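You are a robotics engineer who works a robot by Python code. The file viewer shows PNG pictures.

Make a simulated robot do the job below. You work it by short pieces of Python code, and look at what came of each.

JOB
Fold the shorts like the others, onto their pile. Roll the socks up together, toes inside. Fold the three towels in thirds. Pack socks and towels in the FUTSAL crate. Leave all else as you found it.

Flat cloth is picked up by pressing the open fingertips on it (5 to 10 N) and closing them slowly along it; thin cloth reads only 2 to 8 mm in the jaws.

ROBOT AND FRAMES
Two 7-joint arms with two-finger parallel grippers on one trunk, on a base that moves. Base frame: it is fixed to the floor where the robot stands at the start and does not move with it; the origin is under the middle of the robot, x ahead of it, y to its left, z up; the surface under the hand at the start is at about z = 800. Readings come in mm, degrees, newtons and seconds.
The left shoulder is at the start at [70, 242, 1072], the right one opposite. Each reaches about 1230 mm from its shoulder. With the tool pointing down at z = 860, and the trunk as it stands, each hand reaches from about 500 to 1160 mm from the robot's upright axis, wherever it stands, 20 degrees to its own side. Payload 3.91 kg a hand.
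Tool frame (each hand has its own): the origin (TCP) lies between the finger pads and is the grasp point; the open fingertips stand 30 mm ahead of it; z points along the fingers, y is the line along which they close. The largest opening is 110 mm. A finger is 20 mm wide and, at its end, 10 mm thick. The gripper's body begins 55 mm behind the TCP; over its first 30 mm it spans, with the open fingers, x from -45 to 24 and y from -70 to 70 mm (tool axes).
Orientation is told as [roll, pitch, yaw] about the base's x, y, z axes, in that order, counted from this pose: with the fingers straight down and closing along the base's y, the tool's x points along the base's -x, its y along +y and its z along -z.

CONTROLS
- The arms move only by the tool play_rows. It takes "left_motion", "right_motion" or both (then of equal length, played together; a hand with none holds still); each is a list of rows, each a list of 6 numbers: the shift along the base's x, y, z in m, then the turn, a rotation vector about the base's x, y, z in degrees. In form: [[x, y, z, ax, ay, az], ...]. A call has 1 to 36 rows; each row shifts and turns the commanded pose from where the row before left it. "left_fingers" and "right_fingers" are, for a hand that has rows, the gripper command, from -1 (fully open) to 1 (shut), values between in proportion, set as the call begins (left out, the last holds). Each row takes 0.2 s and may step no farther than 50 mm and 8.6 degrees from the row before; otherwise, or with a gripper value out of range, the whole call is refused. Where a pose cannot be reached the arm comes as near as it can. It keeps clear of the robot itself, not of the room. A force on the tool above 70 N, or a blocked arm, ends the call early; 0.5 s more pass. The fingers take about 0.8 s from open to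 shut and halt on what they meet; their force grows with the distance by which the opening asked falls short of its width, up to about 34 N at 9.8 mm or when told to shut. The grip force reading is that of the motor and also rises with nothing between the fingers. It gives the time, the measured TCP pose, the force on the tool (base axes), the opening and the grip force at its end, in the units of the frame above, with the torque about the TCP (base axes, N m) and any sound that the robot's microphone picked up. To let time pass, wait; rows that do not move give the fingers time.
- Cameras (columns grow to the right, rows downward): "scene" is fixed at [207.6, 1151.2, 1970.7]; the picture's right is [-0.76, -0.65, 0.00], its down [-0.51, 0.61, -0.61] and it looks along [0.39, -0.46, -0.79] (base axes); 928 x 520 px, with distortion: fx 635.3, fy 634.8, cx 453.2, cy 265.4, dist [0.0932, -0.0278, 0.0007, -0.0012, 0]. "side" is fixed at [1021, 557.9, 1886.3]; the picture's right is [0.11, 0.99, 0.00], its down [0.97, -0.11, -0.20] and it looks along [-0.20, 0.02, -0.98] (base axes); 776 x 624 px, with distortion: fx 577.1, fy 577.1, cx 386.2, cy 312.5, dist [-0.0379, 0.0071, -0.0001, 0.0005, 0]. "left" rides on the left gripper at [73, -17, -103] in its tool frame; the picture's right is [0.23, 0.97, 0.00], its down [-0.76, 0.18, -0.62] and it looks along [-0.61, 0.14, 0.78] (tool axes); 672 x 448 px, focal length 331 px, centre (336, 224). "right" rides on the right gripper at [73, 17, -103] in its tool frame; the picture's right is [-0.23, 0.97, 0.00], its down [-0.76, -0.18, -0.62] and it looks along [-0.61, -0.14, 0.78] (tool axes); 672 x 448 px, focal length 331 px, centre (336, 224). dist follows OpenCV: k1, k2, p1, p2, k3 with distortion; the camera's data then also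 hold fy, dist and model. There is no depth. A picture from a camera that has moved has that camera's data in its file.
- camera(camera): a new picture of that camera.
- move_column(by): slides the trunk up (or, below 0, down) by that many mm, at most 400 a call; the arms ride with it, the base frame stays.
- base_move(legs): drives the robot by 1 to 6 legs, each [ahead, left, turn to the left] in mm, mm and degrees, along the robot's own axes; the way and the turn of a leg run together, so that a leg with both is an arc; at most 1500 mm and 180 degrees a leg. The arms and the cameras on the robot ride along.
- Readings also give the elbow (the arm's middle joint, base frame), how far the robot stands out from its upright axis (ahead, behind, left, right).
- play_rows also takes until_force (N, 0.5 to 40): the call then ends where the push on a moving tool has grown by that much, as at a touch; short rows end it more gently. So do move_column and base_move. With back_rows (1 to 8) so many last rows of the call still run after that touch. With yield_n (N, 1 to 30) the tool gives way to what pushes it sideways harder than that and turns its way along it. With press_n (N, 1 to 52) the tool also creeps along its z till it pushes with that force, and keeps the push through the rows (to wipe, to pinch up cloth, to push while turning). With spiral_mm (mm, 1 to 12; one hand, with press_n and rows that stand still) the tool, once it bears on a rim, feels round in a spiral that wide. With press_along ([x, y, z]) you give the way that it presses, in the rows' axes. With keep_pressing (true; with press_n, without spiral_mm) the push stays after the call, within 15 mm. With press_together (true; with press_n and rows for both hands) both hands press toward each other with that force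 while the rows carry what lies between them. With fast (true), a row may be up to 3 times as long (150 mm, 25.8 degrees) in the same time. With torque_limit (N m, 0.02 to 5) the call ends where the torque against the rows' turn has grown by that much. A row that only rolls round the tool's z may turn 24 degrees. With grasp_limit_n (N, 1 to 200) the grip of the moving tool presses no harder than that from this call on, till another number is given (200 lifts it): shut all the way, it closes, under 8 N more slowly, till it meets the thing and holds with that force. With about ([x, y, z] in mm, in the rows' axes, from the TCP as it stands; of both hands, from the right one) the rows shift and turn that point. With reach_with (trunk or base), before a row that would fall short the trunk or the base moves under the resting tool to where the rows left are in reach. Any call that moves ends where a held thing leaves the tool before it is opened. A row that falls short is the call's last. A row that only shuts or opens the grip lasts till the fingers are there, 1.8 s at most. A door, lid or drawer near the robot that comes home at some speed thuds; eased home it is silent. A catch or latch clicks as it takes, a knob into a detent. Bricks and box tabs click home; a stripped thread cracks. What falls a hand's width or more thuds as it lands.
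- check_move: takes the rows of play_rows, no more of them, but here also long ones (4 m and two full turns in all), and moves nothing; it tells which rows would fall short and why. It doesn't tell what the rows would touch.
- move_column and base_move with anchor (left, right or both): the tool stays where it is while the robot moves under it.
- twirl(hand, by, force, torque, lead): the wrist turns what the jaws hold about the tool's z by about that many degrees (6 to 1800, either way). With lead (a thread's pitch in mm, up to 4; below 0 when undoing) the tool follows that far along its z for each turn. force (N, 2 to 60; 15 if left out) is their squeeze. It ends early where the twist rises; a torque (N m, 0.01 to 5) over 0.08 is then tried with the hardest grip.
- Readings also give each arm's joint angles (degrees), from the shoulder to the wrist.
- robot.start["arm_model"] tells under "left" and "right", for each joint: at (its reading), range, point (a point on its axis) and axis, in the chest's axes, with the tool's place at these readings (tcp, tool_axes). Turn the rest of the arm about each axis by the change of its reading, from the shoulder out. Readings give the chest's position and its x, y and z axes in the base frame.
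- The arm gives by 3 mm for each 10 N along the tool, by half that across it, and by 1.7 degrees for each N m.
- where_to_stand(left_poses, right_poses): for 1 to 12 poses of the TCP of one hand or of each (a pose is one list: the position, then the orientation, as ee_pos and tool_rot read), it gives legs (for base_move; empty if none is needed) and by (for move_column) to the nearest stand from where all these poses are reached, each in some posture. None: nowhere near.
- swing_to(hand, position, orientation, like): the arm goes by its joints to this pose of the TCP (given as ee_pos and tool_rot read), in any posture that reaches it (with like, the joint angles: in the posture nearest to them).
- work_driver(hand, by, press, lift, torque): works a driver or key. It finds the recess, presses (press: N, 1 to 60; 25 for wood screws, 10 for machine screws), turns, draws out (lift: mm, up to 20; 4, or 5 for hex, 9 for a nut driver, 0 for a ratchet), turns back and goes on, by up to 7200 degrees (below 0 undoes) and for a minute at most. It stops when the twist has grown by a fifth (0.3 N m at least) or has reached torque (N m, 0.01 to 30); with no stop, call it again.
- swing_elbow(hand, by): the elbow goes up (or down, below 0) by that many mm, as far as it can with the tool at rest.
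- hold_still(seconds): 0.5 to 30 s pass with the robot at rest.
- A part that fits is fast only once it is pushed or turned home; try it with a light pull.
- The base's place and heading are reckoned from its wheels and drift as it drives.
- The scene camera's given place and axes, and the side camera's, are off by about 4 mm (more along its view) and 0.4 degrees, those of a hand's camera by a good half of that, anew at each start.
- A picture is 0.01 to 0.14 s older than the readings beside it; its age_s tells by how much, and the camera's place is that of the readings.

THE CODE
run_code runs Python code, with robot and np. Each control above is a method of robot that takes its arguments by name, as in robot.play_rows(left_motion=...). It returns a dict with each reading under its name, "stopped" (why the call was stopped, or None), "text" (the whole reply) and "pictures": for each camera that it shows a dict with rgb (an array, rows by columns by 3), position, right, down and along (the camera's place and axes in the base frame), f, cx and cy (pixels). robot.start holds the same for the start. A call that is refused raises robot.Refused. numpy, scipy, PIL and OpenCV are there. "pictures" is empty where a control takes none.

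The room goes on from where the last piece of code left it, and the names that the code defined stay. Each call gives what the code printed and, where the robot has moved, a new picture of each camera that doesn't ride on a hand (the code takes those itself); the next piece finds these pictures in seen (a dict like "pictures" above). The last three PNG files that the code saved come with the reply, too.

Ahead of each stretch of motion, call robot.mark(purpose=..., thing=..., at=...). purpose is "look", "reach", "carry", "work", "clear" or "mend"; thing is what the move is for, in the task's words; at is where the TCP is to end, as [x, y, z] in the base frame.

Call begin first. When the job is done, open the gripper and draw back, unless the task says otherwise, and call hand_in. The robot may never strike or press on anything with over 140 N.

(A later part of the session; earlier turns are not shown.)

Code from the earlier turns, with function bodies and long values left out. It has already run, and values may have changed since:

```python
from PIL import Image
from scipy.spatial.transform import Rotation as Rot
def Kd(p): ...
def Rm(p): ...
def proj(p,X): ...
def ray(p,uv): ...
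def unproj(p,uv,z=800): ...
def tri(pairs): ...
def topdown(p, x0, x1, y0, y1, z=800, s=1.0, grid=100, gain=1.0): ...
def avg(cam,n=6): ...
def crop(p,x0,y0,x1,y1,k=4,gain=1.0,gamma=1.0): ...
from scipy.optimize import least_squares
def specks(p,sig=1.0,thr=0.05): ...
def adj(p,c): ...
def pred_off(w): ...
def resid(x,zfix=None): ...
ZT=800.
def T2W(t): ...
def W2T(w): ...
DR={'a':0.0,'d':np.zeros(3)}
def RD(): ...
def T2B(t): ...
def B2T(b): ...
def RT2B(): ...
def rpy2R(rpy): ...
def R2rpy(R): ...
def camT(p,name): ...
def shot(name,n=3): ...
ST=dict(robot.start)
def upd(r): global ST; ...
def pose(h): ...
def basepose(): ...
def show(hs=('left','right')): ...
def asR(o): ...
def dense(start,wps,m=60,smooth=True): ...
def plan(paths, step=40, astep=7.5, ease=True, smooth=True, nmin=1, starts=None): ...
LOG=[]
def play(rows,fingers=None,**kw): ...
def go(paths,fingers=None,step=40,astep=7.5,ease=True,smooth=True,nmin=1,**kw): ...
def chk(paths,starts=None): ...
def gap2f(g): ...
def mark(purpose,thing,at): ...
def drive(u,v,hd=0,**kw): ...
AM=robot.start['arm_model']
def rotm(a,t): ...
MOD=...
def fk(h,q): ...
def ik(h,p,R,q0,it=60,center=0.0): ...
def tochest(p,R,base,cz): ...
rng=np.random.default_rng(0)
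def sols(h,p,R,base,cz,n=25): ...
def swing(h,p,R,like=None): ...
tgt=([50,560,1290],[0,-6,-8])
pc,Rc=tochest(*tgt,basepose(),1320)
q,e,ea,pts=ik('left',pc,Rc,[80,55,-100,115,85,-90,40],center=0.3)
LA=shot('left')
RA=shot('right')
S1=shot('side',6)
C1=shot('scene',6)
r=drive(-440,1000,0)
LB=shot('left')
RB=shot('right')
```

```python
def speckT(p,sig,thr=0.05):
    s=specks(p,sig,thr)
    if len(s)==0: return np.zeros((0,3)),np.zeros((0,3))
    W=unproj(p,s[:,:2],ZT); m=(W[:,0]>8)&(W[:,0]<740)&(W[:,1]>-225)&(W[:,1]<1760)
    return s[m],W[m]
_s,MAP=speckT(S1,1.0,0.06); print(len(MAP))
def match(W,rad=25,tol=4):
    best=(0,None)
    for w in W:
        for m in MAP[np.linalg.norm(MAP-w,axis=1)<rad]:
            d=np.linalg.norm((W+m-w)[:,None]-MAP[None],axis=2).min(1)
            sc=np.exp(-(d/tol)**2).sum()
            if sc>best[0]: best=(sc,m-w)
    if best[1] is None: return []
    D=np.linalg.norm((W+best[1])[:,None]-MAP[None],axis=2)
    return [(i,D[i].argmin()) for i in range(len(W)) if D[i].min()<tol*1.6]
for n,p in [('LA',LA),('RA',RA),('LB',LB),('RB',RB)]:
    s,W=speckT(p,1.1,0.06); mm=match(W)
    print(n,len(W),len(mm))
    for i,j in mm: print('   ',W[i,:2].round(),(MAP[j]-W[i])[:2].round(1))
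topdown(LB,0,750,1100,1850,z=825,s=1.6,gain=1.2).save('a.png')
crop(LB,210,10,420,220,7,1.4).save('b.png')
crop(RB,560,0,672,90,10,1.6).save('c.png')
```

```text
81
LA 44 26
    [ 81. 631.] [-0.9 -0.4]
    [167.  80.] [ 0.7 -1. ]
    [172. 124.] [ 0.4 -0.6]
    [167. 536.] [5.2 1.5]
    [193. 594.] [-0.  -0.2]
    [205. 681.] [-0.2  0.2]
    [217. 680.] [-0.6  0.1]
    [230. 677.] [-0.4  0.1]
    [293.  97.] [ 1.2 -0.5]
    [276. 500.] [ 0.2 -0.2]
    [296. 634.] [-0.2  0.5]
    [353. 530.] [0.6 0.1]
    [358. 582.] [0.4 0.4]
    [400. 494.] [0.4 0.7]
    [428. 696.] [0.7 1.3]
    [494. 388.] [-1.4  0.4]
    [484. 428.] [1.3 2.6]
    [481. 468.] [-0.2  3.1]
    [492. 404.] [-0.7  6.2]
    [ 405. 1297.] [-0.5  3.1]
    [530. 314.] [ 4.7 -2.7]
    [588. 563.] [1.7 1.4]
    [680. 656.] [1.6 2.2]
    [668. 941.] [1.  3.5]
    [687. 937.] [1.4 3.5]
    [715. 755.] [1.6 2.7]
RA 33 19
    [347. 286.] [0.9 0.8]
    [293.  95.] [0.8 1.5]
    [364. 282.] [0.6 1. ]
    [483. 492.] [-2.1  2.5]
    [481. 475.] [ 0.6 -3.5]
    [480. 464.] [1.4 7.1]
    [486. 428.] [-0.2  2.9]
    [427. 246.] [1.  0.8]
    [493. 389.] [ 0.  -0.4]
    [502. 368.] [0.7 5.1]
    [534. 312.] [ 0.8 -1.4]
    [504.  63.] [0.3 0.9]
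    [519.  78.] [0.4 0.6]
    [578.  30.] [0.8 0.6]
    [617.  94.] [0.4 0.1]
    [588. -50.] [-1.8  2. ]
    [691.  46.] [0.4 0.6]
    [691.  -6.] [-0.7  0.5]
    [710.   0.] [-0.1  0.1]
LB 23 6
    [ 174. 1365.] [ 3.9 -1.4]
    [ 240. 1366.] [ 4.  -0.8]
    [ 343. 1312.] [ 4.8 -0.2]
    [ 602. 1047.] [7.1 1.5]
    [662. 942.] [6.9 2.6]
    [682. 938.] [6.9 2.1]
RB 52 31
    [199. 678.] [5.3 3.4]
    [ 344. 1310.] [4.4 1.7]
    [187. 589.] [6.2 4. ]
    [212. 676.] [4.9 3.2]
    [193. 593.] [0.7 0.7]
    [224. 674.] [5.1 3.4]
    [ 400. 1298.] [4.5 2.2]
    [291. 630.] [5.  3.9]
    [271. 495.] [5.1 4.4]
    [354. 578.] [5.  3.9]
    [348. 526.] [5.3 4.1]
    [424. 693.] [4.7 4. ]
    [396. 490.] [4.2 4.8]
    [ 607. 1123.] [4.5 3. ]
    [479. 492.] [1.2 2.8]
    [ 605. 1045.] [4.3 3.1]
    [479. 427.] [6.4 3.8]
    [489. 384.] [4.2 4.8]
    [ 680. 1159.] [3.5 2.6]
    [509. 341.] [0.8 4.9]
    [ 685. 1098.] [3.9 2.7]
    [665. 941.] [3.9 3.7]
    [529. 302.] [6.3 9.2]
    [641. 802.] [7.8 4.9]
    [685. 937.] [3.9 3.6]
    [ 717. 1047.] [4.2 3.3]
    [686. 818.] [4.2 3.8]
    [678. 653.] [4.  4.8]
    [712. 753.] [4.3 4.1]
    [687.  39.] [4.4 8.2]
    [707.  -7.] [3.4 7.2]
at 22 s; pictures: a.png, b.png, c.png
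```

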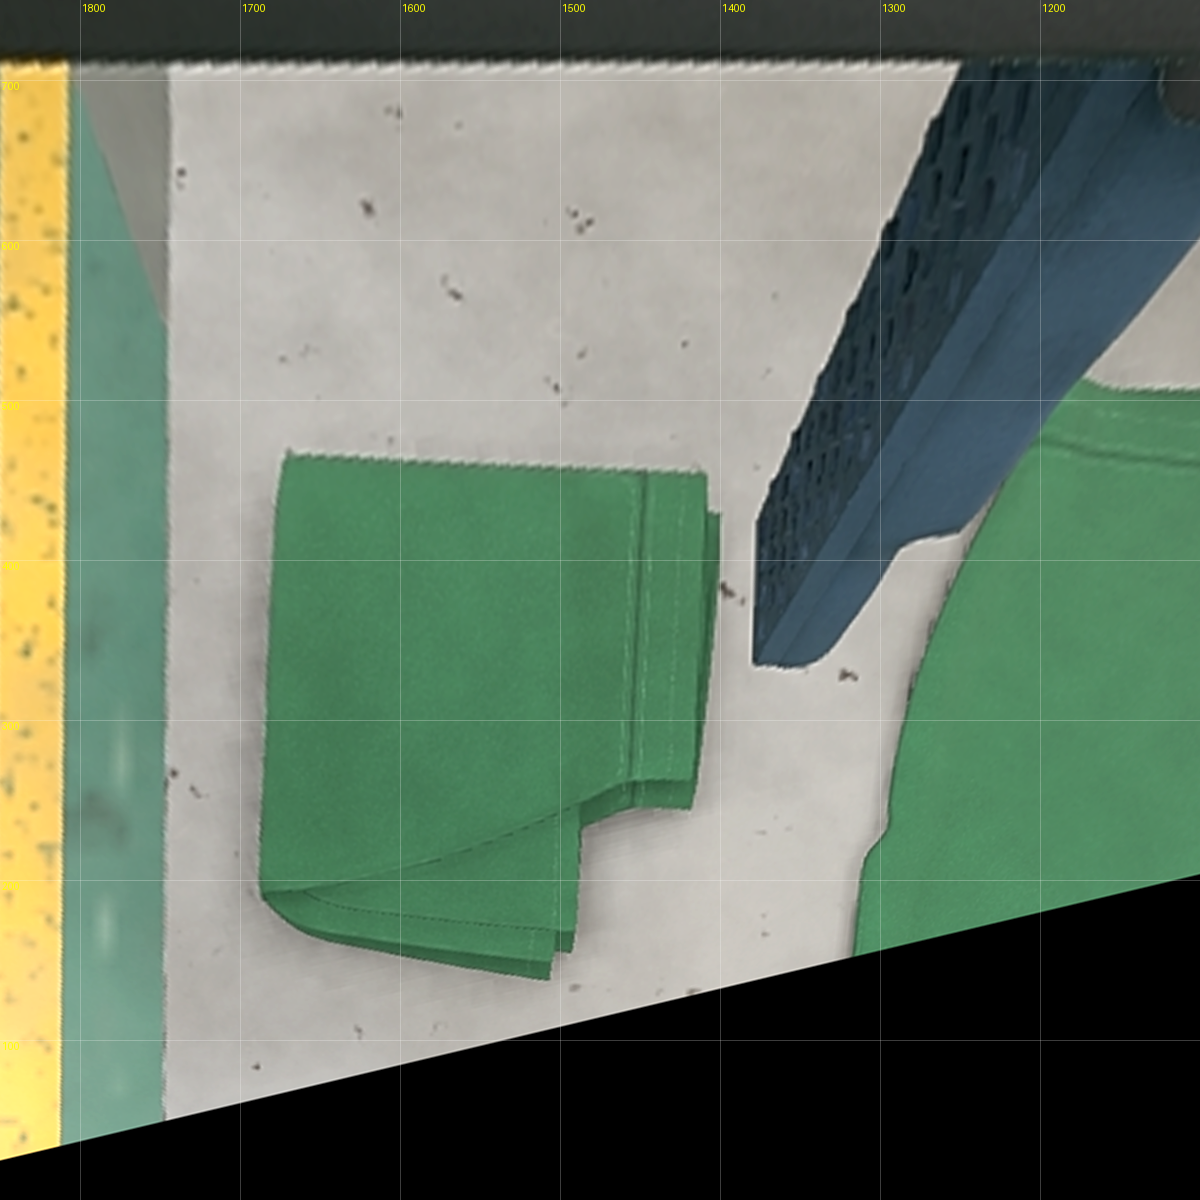

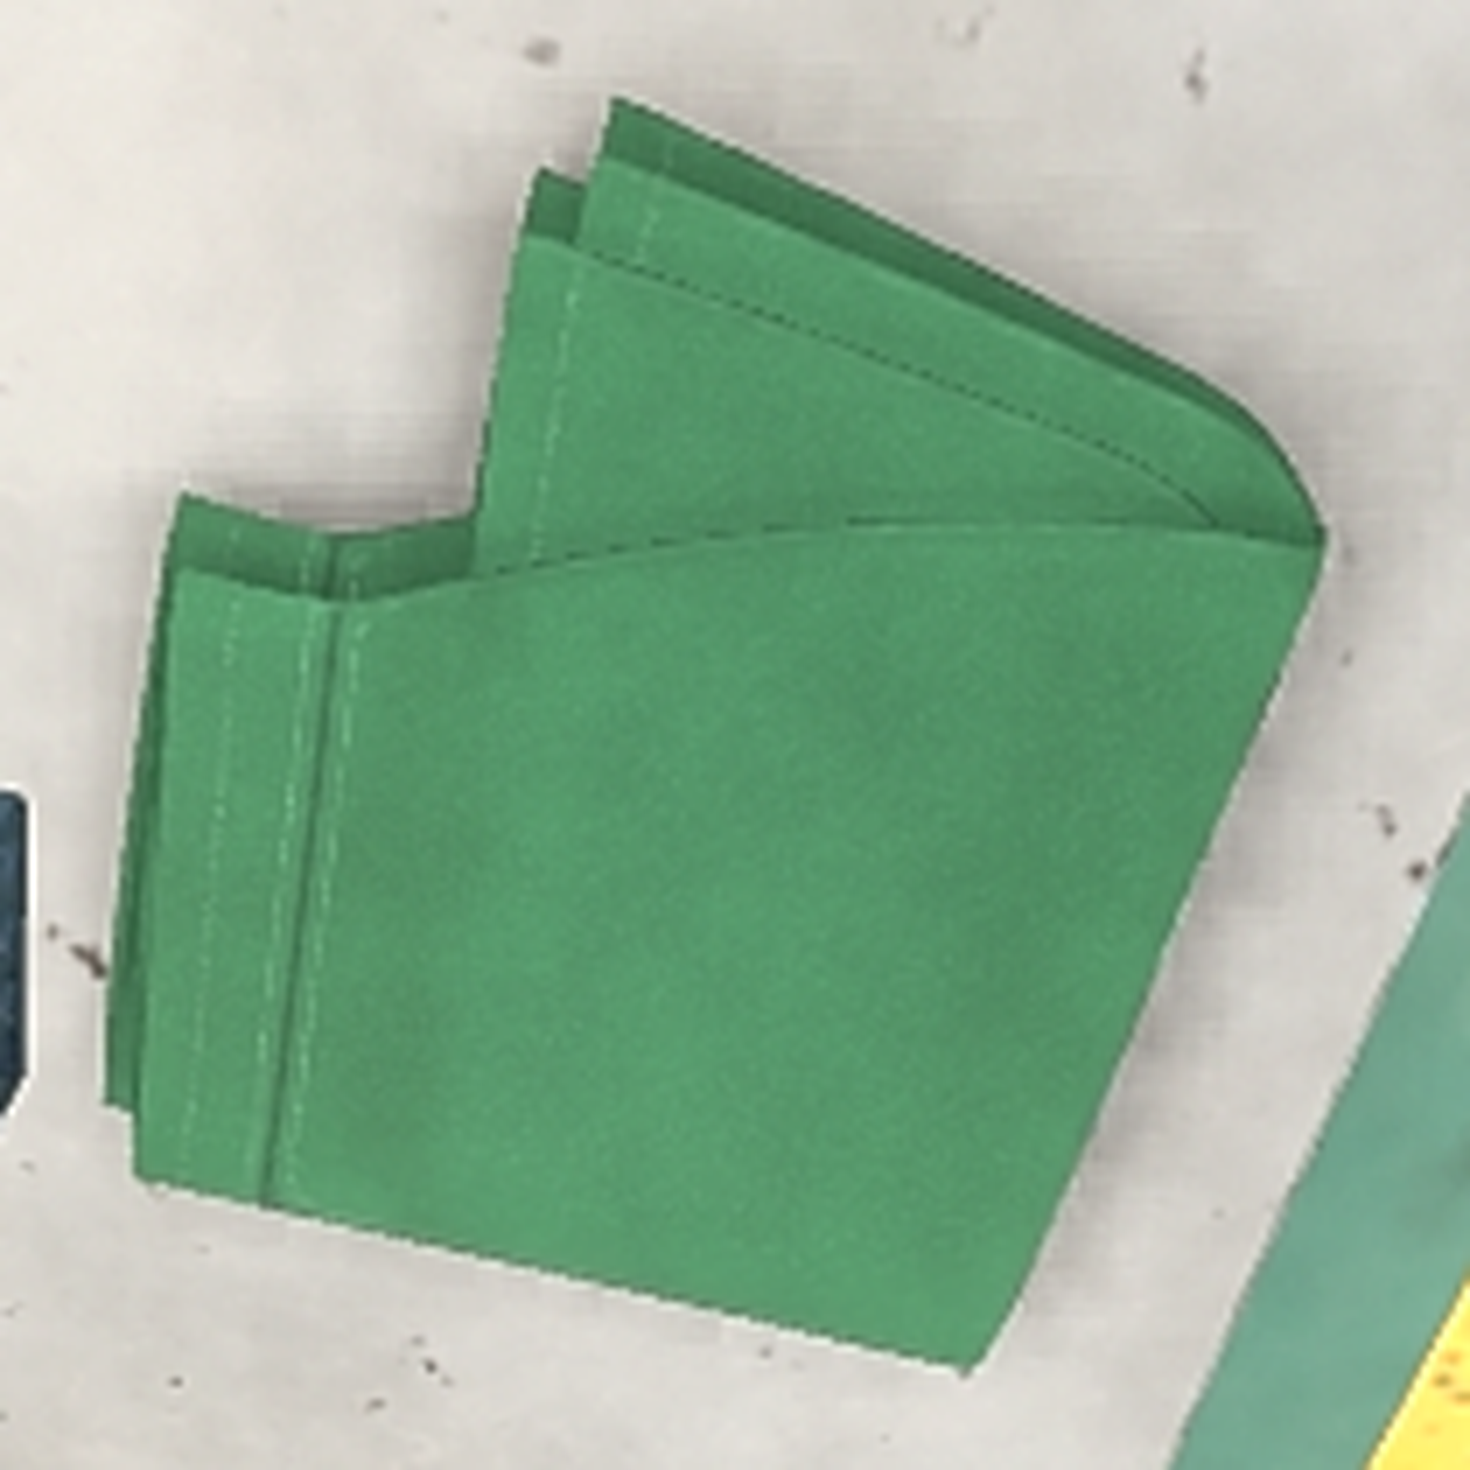

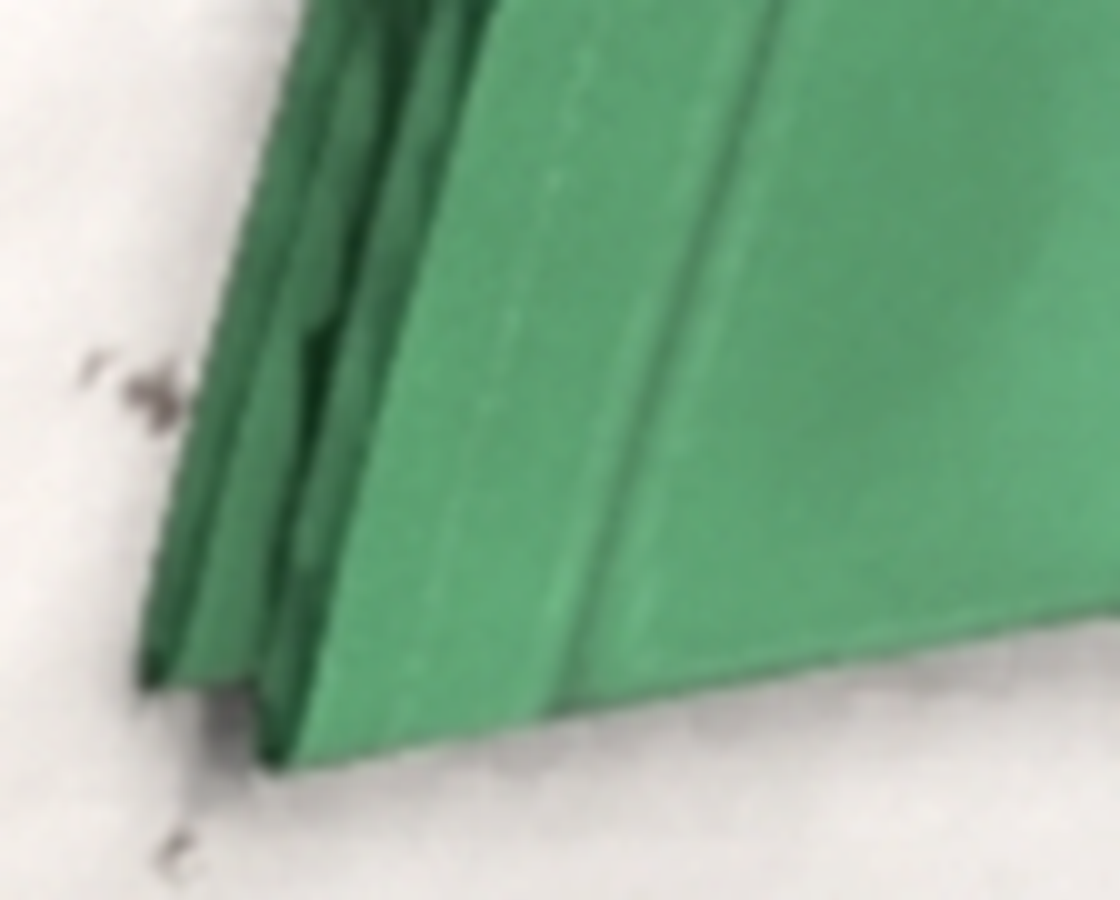

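```python
def fixdrift(ps,apply=True):
    A=[];B=[]
    for p in ps:
        p=camT(p['raw'],p['name']); s,W=speckT(p,1.1 if p['position'][2]>1200 else 1.8,0.06)
        for i,j in match(W): A.append(W[i,:2]);B.append(MAP[j,:2])
    A=np.array(A);B=np.array(B)
    if len(A)<4: print('too few',len(A)); return
    c=A.mean(0)
    def res(x): return np.r_[((A-c)@Rot.from_euler('z',x[2],degrees=True).as_matrix()[:2,:2].T+c+x[:2]-B).ravel(),x[2]/0.5]
    x=least_squares(res,np.zeros(3),loss='cauchy').x
    print('drift fix',x.round(2),len(A),'med res',np.median(np.abs(res(x))).round(2))
    if apply:
        Rn=Rot.from_euler('z',x[2],degrees=True).as_matrix(); c3=np.r_[c,0]; t=np.r_[x[:2],0]
        # old = Rn^T (new - c - t) + c
        d=RD()@(c3-Rn.T@(c3+t))+DR['d']; DR['a']-=x[2]; DR['d']=d
fixdrift([LB,RB]); fixdrift([LB,RB],False)
LB=camT(LB['raw'],'left'); RB=camT(RB['raw'],'right')
def lb(x,y): return (210+x/7-0.43,10+y/7-0.43)
X,res=tri([(LB,lb(135,1178)),(RB,(589.3,76.6))]); print(X,res)
X2,res=tri([(LB,lb(107,1103)),(RB,(576,68))]); print(X2,res)
X3,res=tri([(LB,lb(263,1205)),(RB,(613.8,71.2))]); print(X3,res)
zp=X[2]
for n,uv,z in [('waist far',(135,1178),zp),('waist near',(178,570),zp),('fold far',(968,1375),zp),('fold near',(1325,545),zp-5),('hem out top',(525,235),zp-12),('hem out low',(612,97),803)]:
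    print(n,unproj(LB,lb(*uv),z).round())
print(unproj(LB,[(474,2),(353,275)],800).round())
# crate
for n,a,b in [('far right rim',(124,212),(611,33)),('near right rim',(0,75),(711,66)),('far left rim',(249,168),(560,89))]:
    print(n,tri([(RA,a),(C1,b)]))
show()
```

```text
drift fix [4.55 3.55 0.02] 37 med res 0.61
drift fix [0. 0. 0.] 37 med res 0.61
[ 459.44920475 1412.43272797  824.74607405] [np.float64(0.24866269431430585), np.float64(0.24866269431427224)]
[ 447.56972292 1399.29738724  806.22475366] [np.float64(0.1684623298451437), np.float64(0.1684623298452084)]
[ 459.76185141 1450.38619767  824.59212747] [np.float64(0.19193140720331325), np.float64(0.19193140720309776)]
waist far [[ 459. 1412.  825.]]
waist near [[ 268. 1422.  825.]]
fold far [[ 473. 1675.  825.]]
fold near [[ 198. 1692.  820.]]
hem out top [[ 177. 1494.  813.]]
hem out low [[ 148. 1509.  803.]]
[[  59. 1760.  800.]
 [ 747. 1762.  800.]]
far right rim (array([ 348.53571538, -584.70628288,  818.68817043]), [np.float64(4.531202490319973), np.float64(4.531202490319911)])
near right rim (array([  39.76355792, -602.85624979,  798.67687629]), [np.float64(11.356160048014077), np.float64(11.356160048014223)])
far left rim (array([ 360.85840211, -276.97345078,  801.24132067]), [np.float64(1.1088980672246964), np.float64(1.1088980672245958)])
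t 21.6 stopped None base [-4.4480e+02  1.0026e+03  5.0000e-01] chest z 1317.3
left [  81.4 1567.2 1290.5] [-0.2 -5.9  0.2] F [ 0.1 -0.2 -0.1] gap 109.9 grip 0.1 q [79, 92, -58, 123, 98, -101, 32] elb [-371. 1787. 1335.]
right [ 292.4 1015.2 1309.7] [-0.1  0.2  0.5] F [ 0.2 -0.  -0.1] gap 109.9 grip 0.1 q [104, 28, -88, 100, -76, 96, -107] elb [ 107.  546. 1439.]
at 22 s; pictures: none, as the robot has not moved
```

```python
def sim(h,poses,q0,base=None,cz=None,verbose=True):
    base=basepose() if base is None else base; cz=ST['chest position'][2] if cz is None else cz
    q=np.array(q0,float); rg=MOD[h]['rg']; out=[]
    for p,R in poses:
        pc,Rc=tochest(p,R,base,cz); q,e,ea,pts=ik(h,pc,Rc,q,center=0.3)
        mg=np.minimum(q-rg[:,0],rg[:,1]-q); out.append((q.copy(),e,ea,mg.min()))
        if verbose: print(h[0],np.round(p).astype(int),'q',q.round().astype(int),'err',round(e,1),round(ea,1),'margin',round(mg.min()),'j',mg.argmin()+1,'elb',(pts[3]+[0,0,cz]).round())
    return out
QN=[80,43,-108,101,76,-67,62]
def arc(u,r,vc,t,roll,hk=0.8): return ([u,vc+r*np.cos(t),832+hk*r*np.sin(t)],[roll*t/np.pi,0,0])
ts=np.linspace(0,np.pi,6)
o=sim('left',[arc(85,278,1001,t,45) for t in ts],QN)
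o=sim('right',[arc(505,161,1001,t,45) for t in ts],QN)
topdown(shot('side',4),0,600,1100,1400,s=2,gain=1.3,grid=50).save('a.png')
topdown(RB,300,600,750,1300,s=2.5,gain=1.3,grid=50).save('b.png')
```

```text
l [  85 1279  832] q [  66   61 -101  125   61  -72   70] err 0.1 0.0 margin 19 j 4 elb [ 328.  695. 1197.]
l [  85 1226  963] q [ 76  55 -98 133  70 -90  79] err 0.0 0.0 margin 11 j 4 elb [ 392.  661. 1236.]
l [  85 1087 1044] q [  93   33 -106  129   85  -95   96] err 0.1 0.0 margin 15 j 4 elb [ 536.  502. 1341.]
l [  85  915 1044] q [ 100    7 -112  114   98  -93  103] err 0.0 0.0 margin 22 j 6 elb [ 597.  271. 1407.]
l [ 85 776 963] q [  93  -12 -115   94  100  -99  102] err 0.0 0.0 margin 11 j 2 elb [ 586.   97. 1334.]
l [ 85 723 832] q [  77  -20 -119   74   90 -108   98] err 0.1 0.0 margin 3 j 2 elb [ 543.   23. 1191.]
r [ 505 1162  832] q [ 72  -4 -94  40  80 -75  46] err 0.1 0.0 margin 19 j 2 elb [ 574. -172. 1155.]
r [ 505 1131  908] q [ 73   6 -86  54  81 -76  48] err 0.0 0.0 margin 29 j 2 elb [ 584. -261. 1168.]
r [ 505 1051  954] q [ 72  16 -80  64  85 -75  45] err 0.0 0.0 margin 39 j 2 elb [ 570. -364. 1166.]
r [505 951 954] q [ 68  26 -73  69  90 -72  38] err 0.0 0.0 margin 43 j 6 elb [ 533. -449. 1142.]
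r [505 871 908] q [ 61  31 -66  67  96 -70  26] err 0.0 0.0 margin 45 j 6 elb [ 493. -491. 1097.]
r [505 840 832] q [ 53  29 -58  59 101 -69  13] err 0.0 0.0 margin 46 j 6 elb [ 468. -477. 1041.]
at 22 s; pictures: a.png, b.png
```

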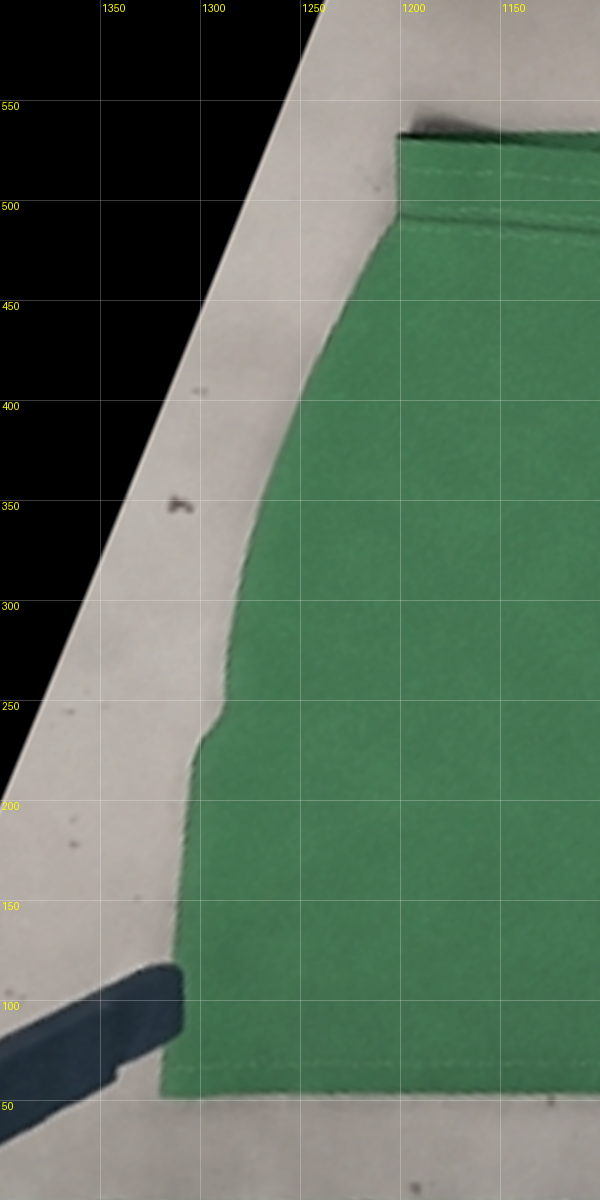

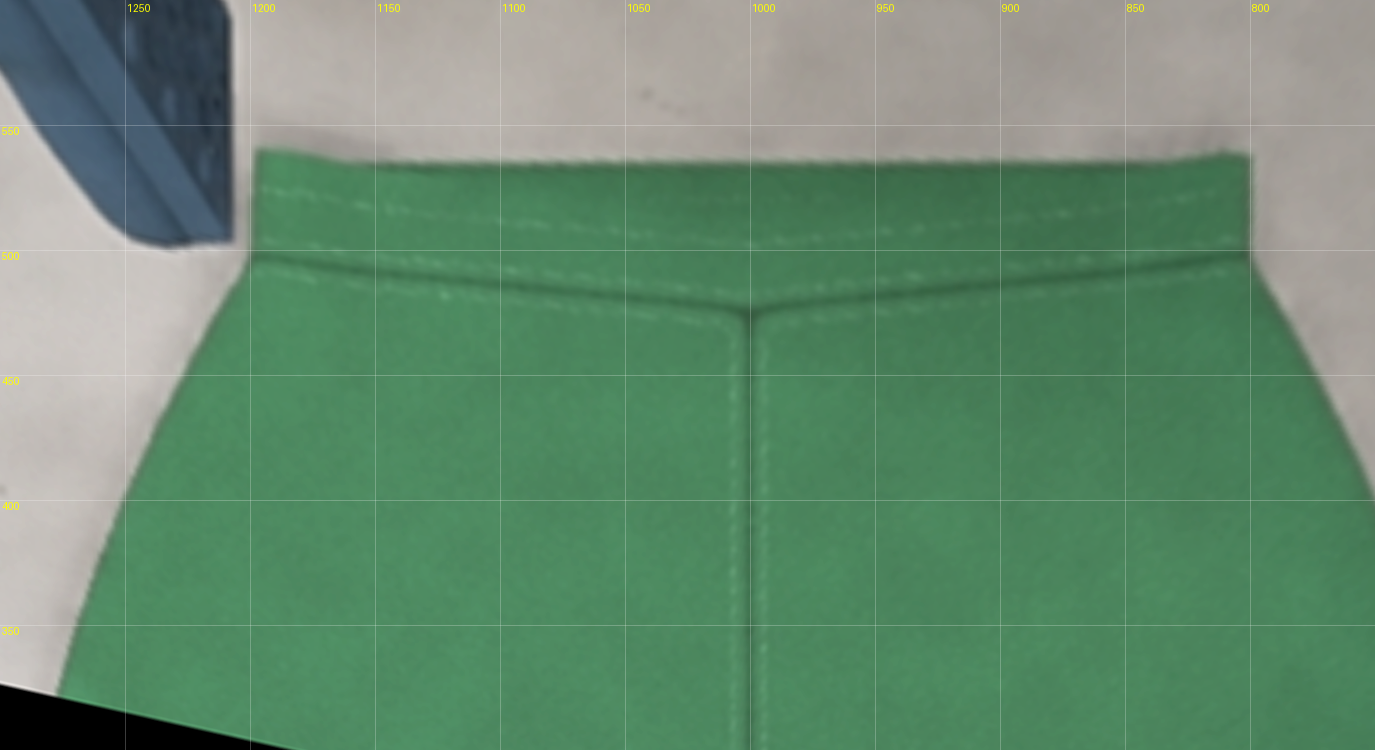

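```python
def armpts(h,q,n=8):
    tp,tR,pts,ax=fk(h,q)
    segs=[(pts[1],pts[3]),(pts[3],pts[5]),(pts[5],tp-55*tR[:,2])]
    return np.vstack([np.linspace(a,b,n) for a,b in segs])
def clear(ql,qr): return np.linalg.norm(armpts('left',ql)[:,None]-armpts('right',qr)[None],axis=2).min()
def arc(u,r,vc,t,roll,pitch=0,hk=0.8): return ([u,vc+r*np.cos(t),832+hk*r*np.sin(t)],[roll*t/np.pi,pitch*t/np.pi,0])
for base in ([-445,1003,0],[-400,950,0]):
  for near,far in (('right','left'),('left','right')):
    print(base,near,'near')
    a=sim(near,[arc(85,280,1001,t,35) for t in ts],QN,base=base,verbose=False)
    b=sim(far,[arc(500,165,1001,t,35,-10) for t in ts],QN,base=base,verbose=False)
    for x,y in zip(a,b):
        ql,qr=(x[0],y[0]) if near=='left' else (y[0],x[0])
        print('  ',round(x[1]),round(x[3]),'|',round(y[1]),round(y[3]),y[0].round(),'clear',round(clear(ql,qr)))
```

```text
[-445, 1003, 0] right near
   0 24 | 0 42 [ 73.  25. -95.  64.  82. -73.  40.] clear 197
   0 32 | 0 34 [ 77.  24. -94.  69.  76. -81.  47.] clear 203
   0 18 | 0 27 [ 81.  17. -96.  67.  74. -88.  53.] clear 264
   0 9 | 0 23 [ 82.   5. -99.  59.  72. -92.  57.] clear 311
   0 12 | 0 15 [  77.   -8. -100.   42.   65.  -94.   56.] clear 331
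   0 23 | 20 0 [ 67. -23. -80.  12.  34. -90.  46.] clear 324
[-445, 1003, 0] left near
   0 18 | 0 18 [ 72.  -5. -94.  40.  80. -75.  47.] clear 369
   0 11 | 0 28 [ 74.   5. -87.  55.  79. -76.  50.] clear 362
   0 14 | 0 39 [ 74.  16. -82.  67.  81. -74.  49.] clear 324
   0 24 | 0 45 [ 70.  27. -77.  74.  83. -70.  42.] clear 248
   0 15 | 0 50 [ 63.  33. -71.  73.  87. -65.  31.] clear 144
   0 7 | 0 55 [ 55.  32. -65.  68.  91. -60.  18.] clear 100
[-400, 950, 0] right near
   0 18 | 0 43 [ 73.  33. -96.  74.  80. -72.  43.] clear 211
   0 26 | 0 34 [ 77.  32. -94.  79.  75. -81.  50.] clear 209
   0 17 | 0 27 [ 82.  25. -97.  79.  74. -88.  57.] clear 282
   0 6 | 0 23 [  84.   13. -101.   73.   73.  -92.   63.] clear 332
   0 7 | 0 21 [  80.    2. -104.   61.   69.  -94.   65.] clear 361
   0 17 | 0 17 [  73.   -6. -104.   48.   60.  -96.   63.] clear 370
[-400, 950, 0] left near
   0 15 | 0 17 [ 72.  -6. -95.  46.  79. -76.  54.] clear 394
   0 6 | 0 26 [ 74.   3. -88.  60.  78. -76.  57.] clear 386
   0 6 | 0 38 [ 73.  15. -84.  73.  79. -74.  56.] clear 351
   0 19 | 0 46 [ 70.  26. -79.  80.  81. -69.  50.] clear 285
   0 19 | 0 52 [ 63.  33. -74.  81.  83. -63.  39.] clear 193
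   0 11 | 0 56 [ 54.  33. -69.  76.  87. -56.  27.] clear 142
at 22 s; pictures: none, as the robot has not moved
```

```python
gR=np.array([82,1284,830.]); gL=np.array([508,1167,830.])
pre=([100,1240,1010],[0,0,0])
q=sim('right',[pre],QN)[0][0]
mark('reach','shorts, hem corner',gR)
swing('right',*pre,like=q); show()
paths={'left':[([330,1400,1080],[0,-3,0]),(gL+[-10,10,80],[0,0,0]),(gL+[0,0,18],[0,0,0])],
       'right':[([88,1270,930],[0,0,0]),(gR+[0,0,55],[0,0,0]),(gR+[0,0,18],[0,0,0])]}
r=chk(paths)
```

```text
r [ 100 1240 1010] q [ 85   6 -99 107  83 -83 103] err 0.0 0.0 margin 29 j 2 elb [ 602. -264. 1266.]
t 28.2 stopped None base [-4.4480e+02  1.0024e+03  5.0000e-01] chest z 1317.7
left [  81.2 1568.1 1289.9] [-0.2 -6.   0.2] F [ 0.   0.1 -0.1] gap 109.9 grip 0.1 q [78, 92, -58, 123, 98, -101, 32] elb [-370. 1787. 1336.]
right [ 100.2 1239.4 1009.7] [ 0.   0.  -0.1] F [ 0.1  0.5 -0.3] gap 109.9 grip 0.1 q [84, 6, -97, 108, 81, -85, 102] elb [ 162.  740. 1255.]
every row is in reach
at 28 s; pictures: scene, side
```

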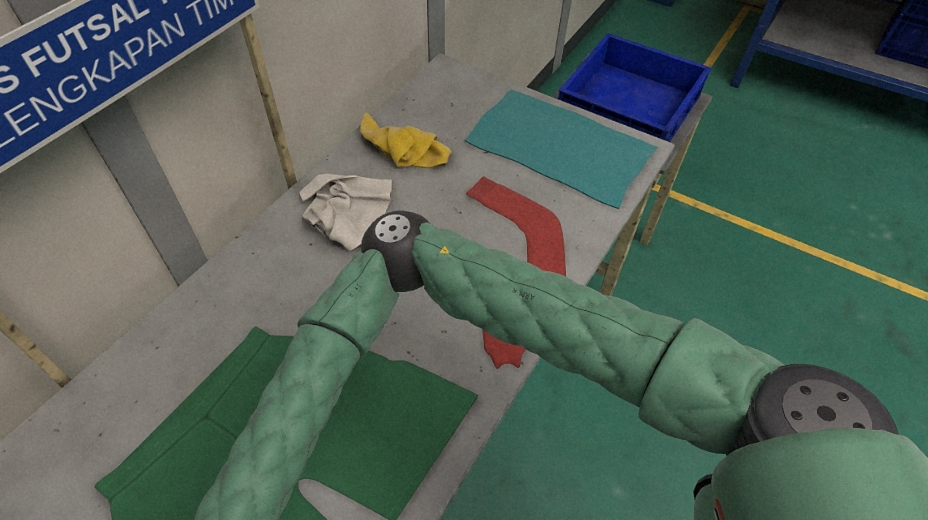

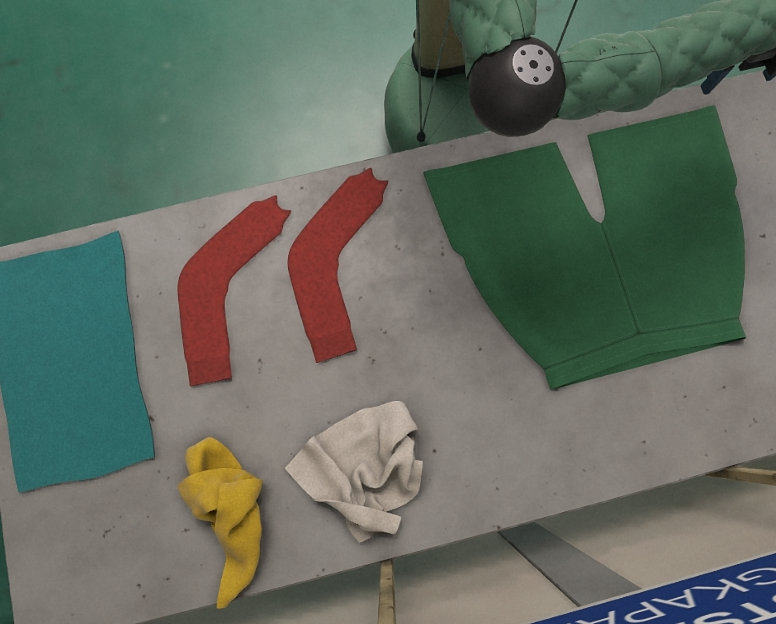

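```python
mark('reach','shorts, left side seam',gL)
r=go(paths,{'left':gap2f(46),'right':gap2f(46)},step=45); show()
def both(names=('left','right'),k=1.4,gain=1.2,fn='a.png',n=2):
    global HL,HR
    ims=[]
    for h in names:
        p=shot(h,n); globals()['H'+h[0].upper()]=p
        ims.append(np.array(crop(p,0,0,672,330,k,gain))[::-1,::-1])
    Image.fromarray(np.hstack(ims)).save(fn)
both()
a=topdown(HL,440,600,1080,1260,s=3,grid=20);b=topdown(HR,20,180,1200,1380,s=3,grid=20)
Image.fromarray(np.hstack([a,b])).save('b.png')
```

```text
t 32.9 stopped None base [-4.4480e+02  1.0024e+03  5.0000e-01] chest z 1317.2
left [ 507.9 1166.5  847.5] [0.  0.  0.1] F [ 0.2 -0.   0.2] gap 45.9 grip 0.1 q [66, 24, -76, 64, 68, -83, 38] elb [  85. 1440. 1118.]
right [  81.8 1284.3  848. ] [-0.1  0.1 -0.1] F [-0.2  0.  -0.1] gap 45.5 grip 0.1 q [74, 0, -105, 98, 71, -78, 103] elb [ 142.  800. 1163.]
at 33 s; pictures: scene, side, a.png, b.png
```

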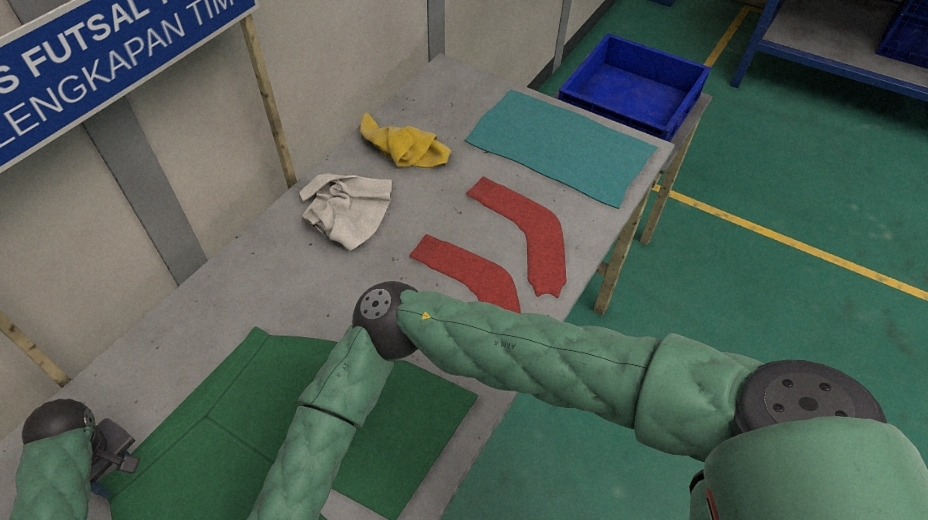

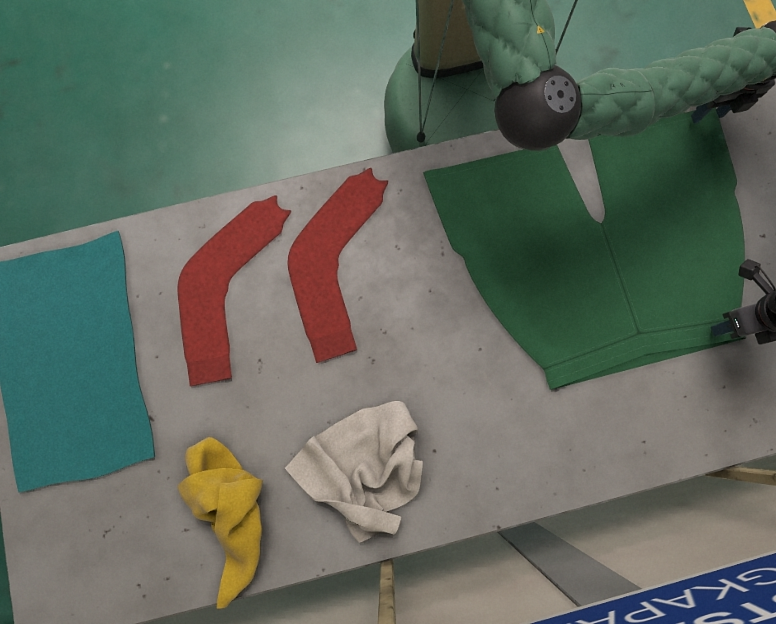

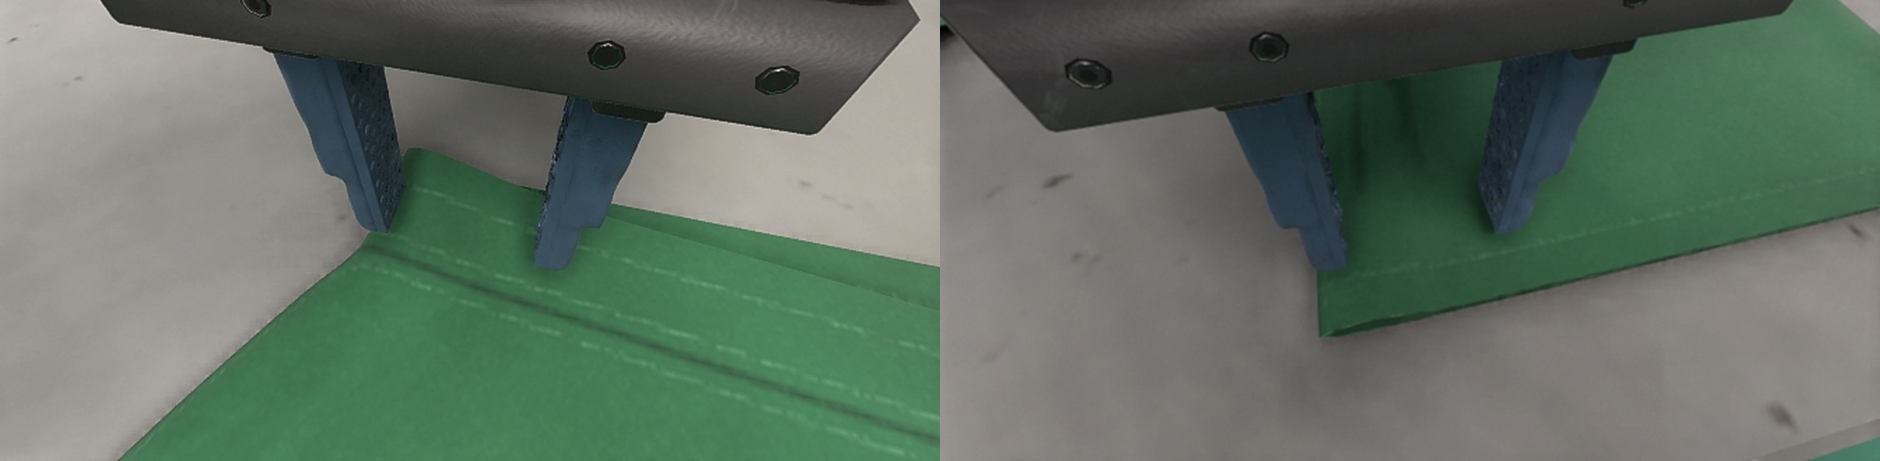

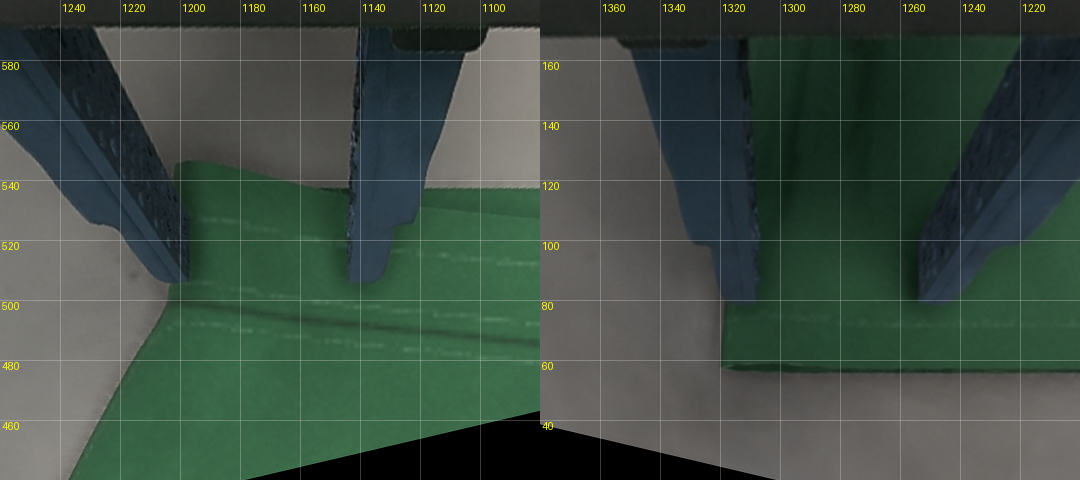

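```python
Z=[0,0,0,0,0,0]
def still(hs,n): return {h:np.zeros((n,6)) for h in hs}
mark('reach','shorts, left side seam',gL)
rows={h:np.array([[0,0,-0.007,0,0,0],[0,0,-0.005,0,0,0],Z,Z,Z]) for h in('left','right')}
r=play(rows,press_n=7); show(); print(r['text'])
```

```text
t 34.1 stopped None base [-4.4480e+02  1.0024e+03  5.0000e-01] chest z 1317.3
left [ 508.7 1167.4  833.4] [-0.1 -0.2  0.1] F [0.1 0.7 9. ] gap 45.9 grip 0.1 q [65, 24, -76, 63, 68, -82, 37] elb [  84. 1435. 1111.]
right [  81.8 1284.6  832.2] [-0.3  0.   0.1] F [-1.1  0.4  7.2] gap 45.5 grip 0.0 q [73, 0, -106, 97, 70, -77, 102] elb [ 138.  803. 1152.]
clock: 34.1
left_ee_pos: [904.6, 1220.0, 833.4]
left_tool_rot: [-0.1, -0.2, 7.6]
left_ft_force: [0.0, 0.7, 9.0]
left_mean force: [0.22, 1.01, 8.31]
left_ft_torque: [-0.03, 0.03, -0.01]
left_finger_gap: 45.9
left_gripper_force: 0.1
left_joint angles: [65.0, 23.9, -75.9, 62.9, 67.7, -82.1, 37.3]
left_elbow: [448.0, 1430.0, 1111.0]
right_ee_pos: [466.0, 1280.3, 832.2]
right_tool_rot: [-0.3, 0.0, 7.6]
right_ft_force: [-1.1, 0.3, 7.2]
right_mean force: [0.55, -0.46, 7.78]
right_ft_torque: [-0.1, 0.02, 0.01]
right_finger_gap: 45.5
right_gripper_force: 0.0
right_joint angles: [73.2, -0.3, -105.9, 96.8, 70.5, -77.3, 102.1]
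right_elbow: [585.0, 809.9, 1152.0]
left joints allow a turn about the tool's z of: [210.0, -140.0]
right joints allow a turn about the tool's z of: [100.0, -270.0]
trunk travel left (down, up): [-763.0, 177.0]
robot x, y, heading: [-19.1, 931.5, 8.0]
stands out: [1020.0, 270.0, 530.0, 310.0]
chest position: [-9.9, 935.7, 1317.3]
chest axes: [[0.9903, 0.1387, -0.0096], [-0.1388, 0.9903, -0.0023], [0.0092, 0.0036, 1.0]]
at 34 s; pictures: scene, side
```

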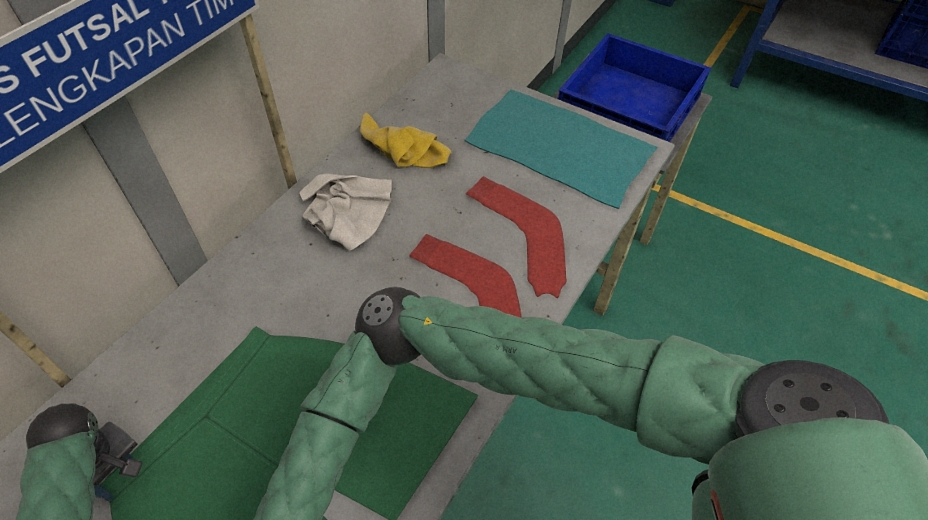

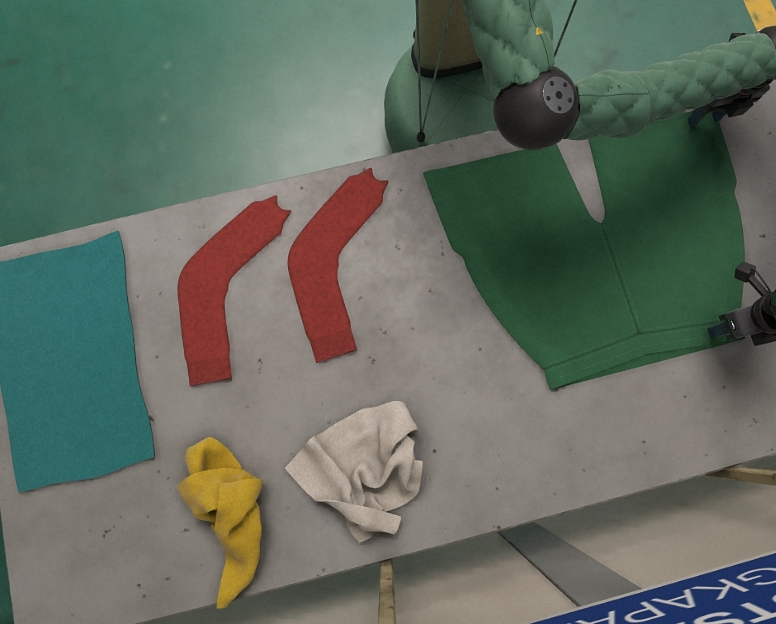

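```python
r=play(still(('left','right'),2),{'left':gap2f(24),'right':gap2f(24)},press_n=7); show()
both(fn='b.png')
r=play(still(('left','right'),3),{'left':1,'right':1},press_n=7); show()
both()
```

```text
t 35.4 stopped None base [-4.4480e+02  1.0024e+03  5.0000e-01] chest z 1317.3
left [ 508.2 1167.3  833.5] [-0.3  0.   0.1] F [-0.4  0.8  6.7] gap 23.7 grip 1.0 q [65, 24, -76, 63, 68, -82, 37] elb [  84. 1436. 1111.]
right [  82.4 1284.4  832.2] [-0.1  0.   0.3] F [ 2.2 -1.1  7.5] gap 23.3 grip 1.1 q [73, 0, -106, 97, 70, -77, 102] elb [ 138.  802. 1152.]
t 41.0 stopped None base [-4.4480e+02  1.0024e+03  5.0000e-01] chest z 1317.3
left [ 508.2 1167.6  834.1] [-0.1  0.  -0. ] F [-0.8  0.6  6.9] gap 6.7 grip 7.5 q [65, 24, -76, 63, 68, -82, 37] elb [  84. 1435. 1111.]
right [  82.2 1284.9  832.3] [0.1 0.2 0.4] F [-0.  -0.1  6.7] gap 6.7 grip 7.7 q [73, 0, -106, 97, 70, -77, 102] elb [ 138.  801. 1151.]
at 41 s; pictures: scene, side, b.png, a.png
```

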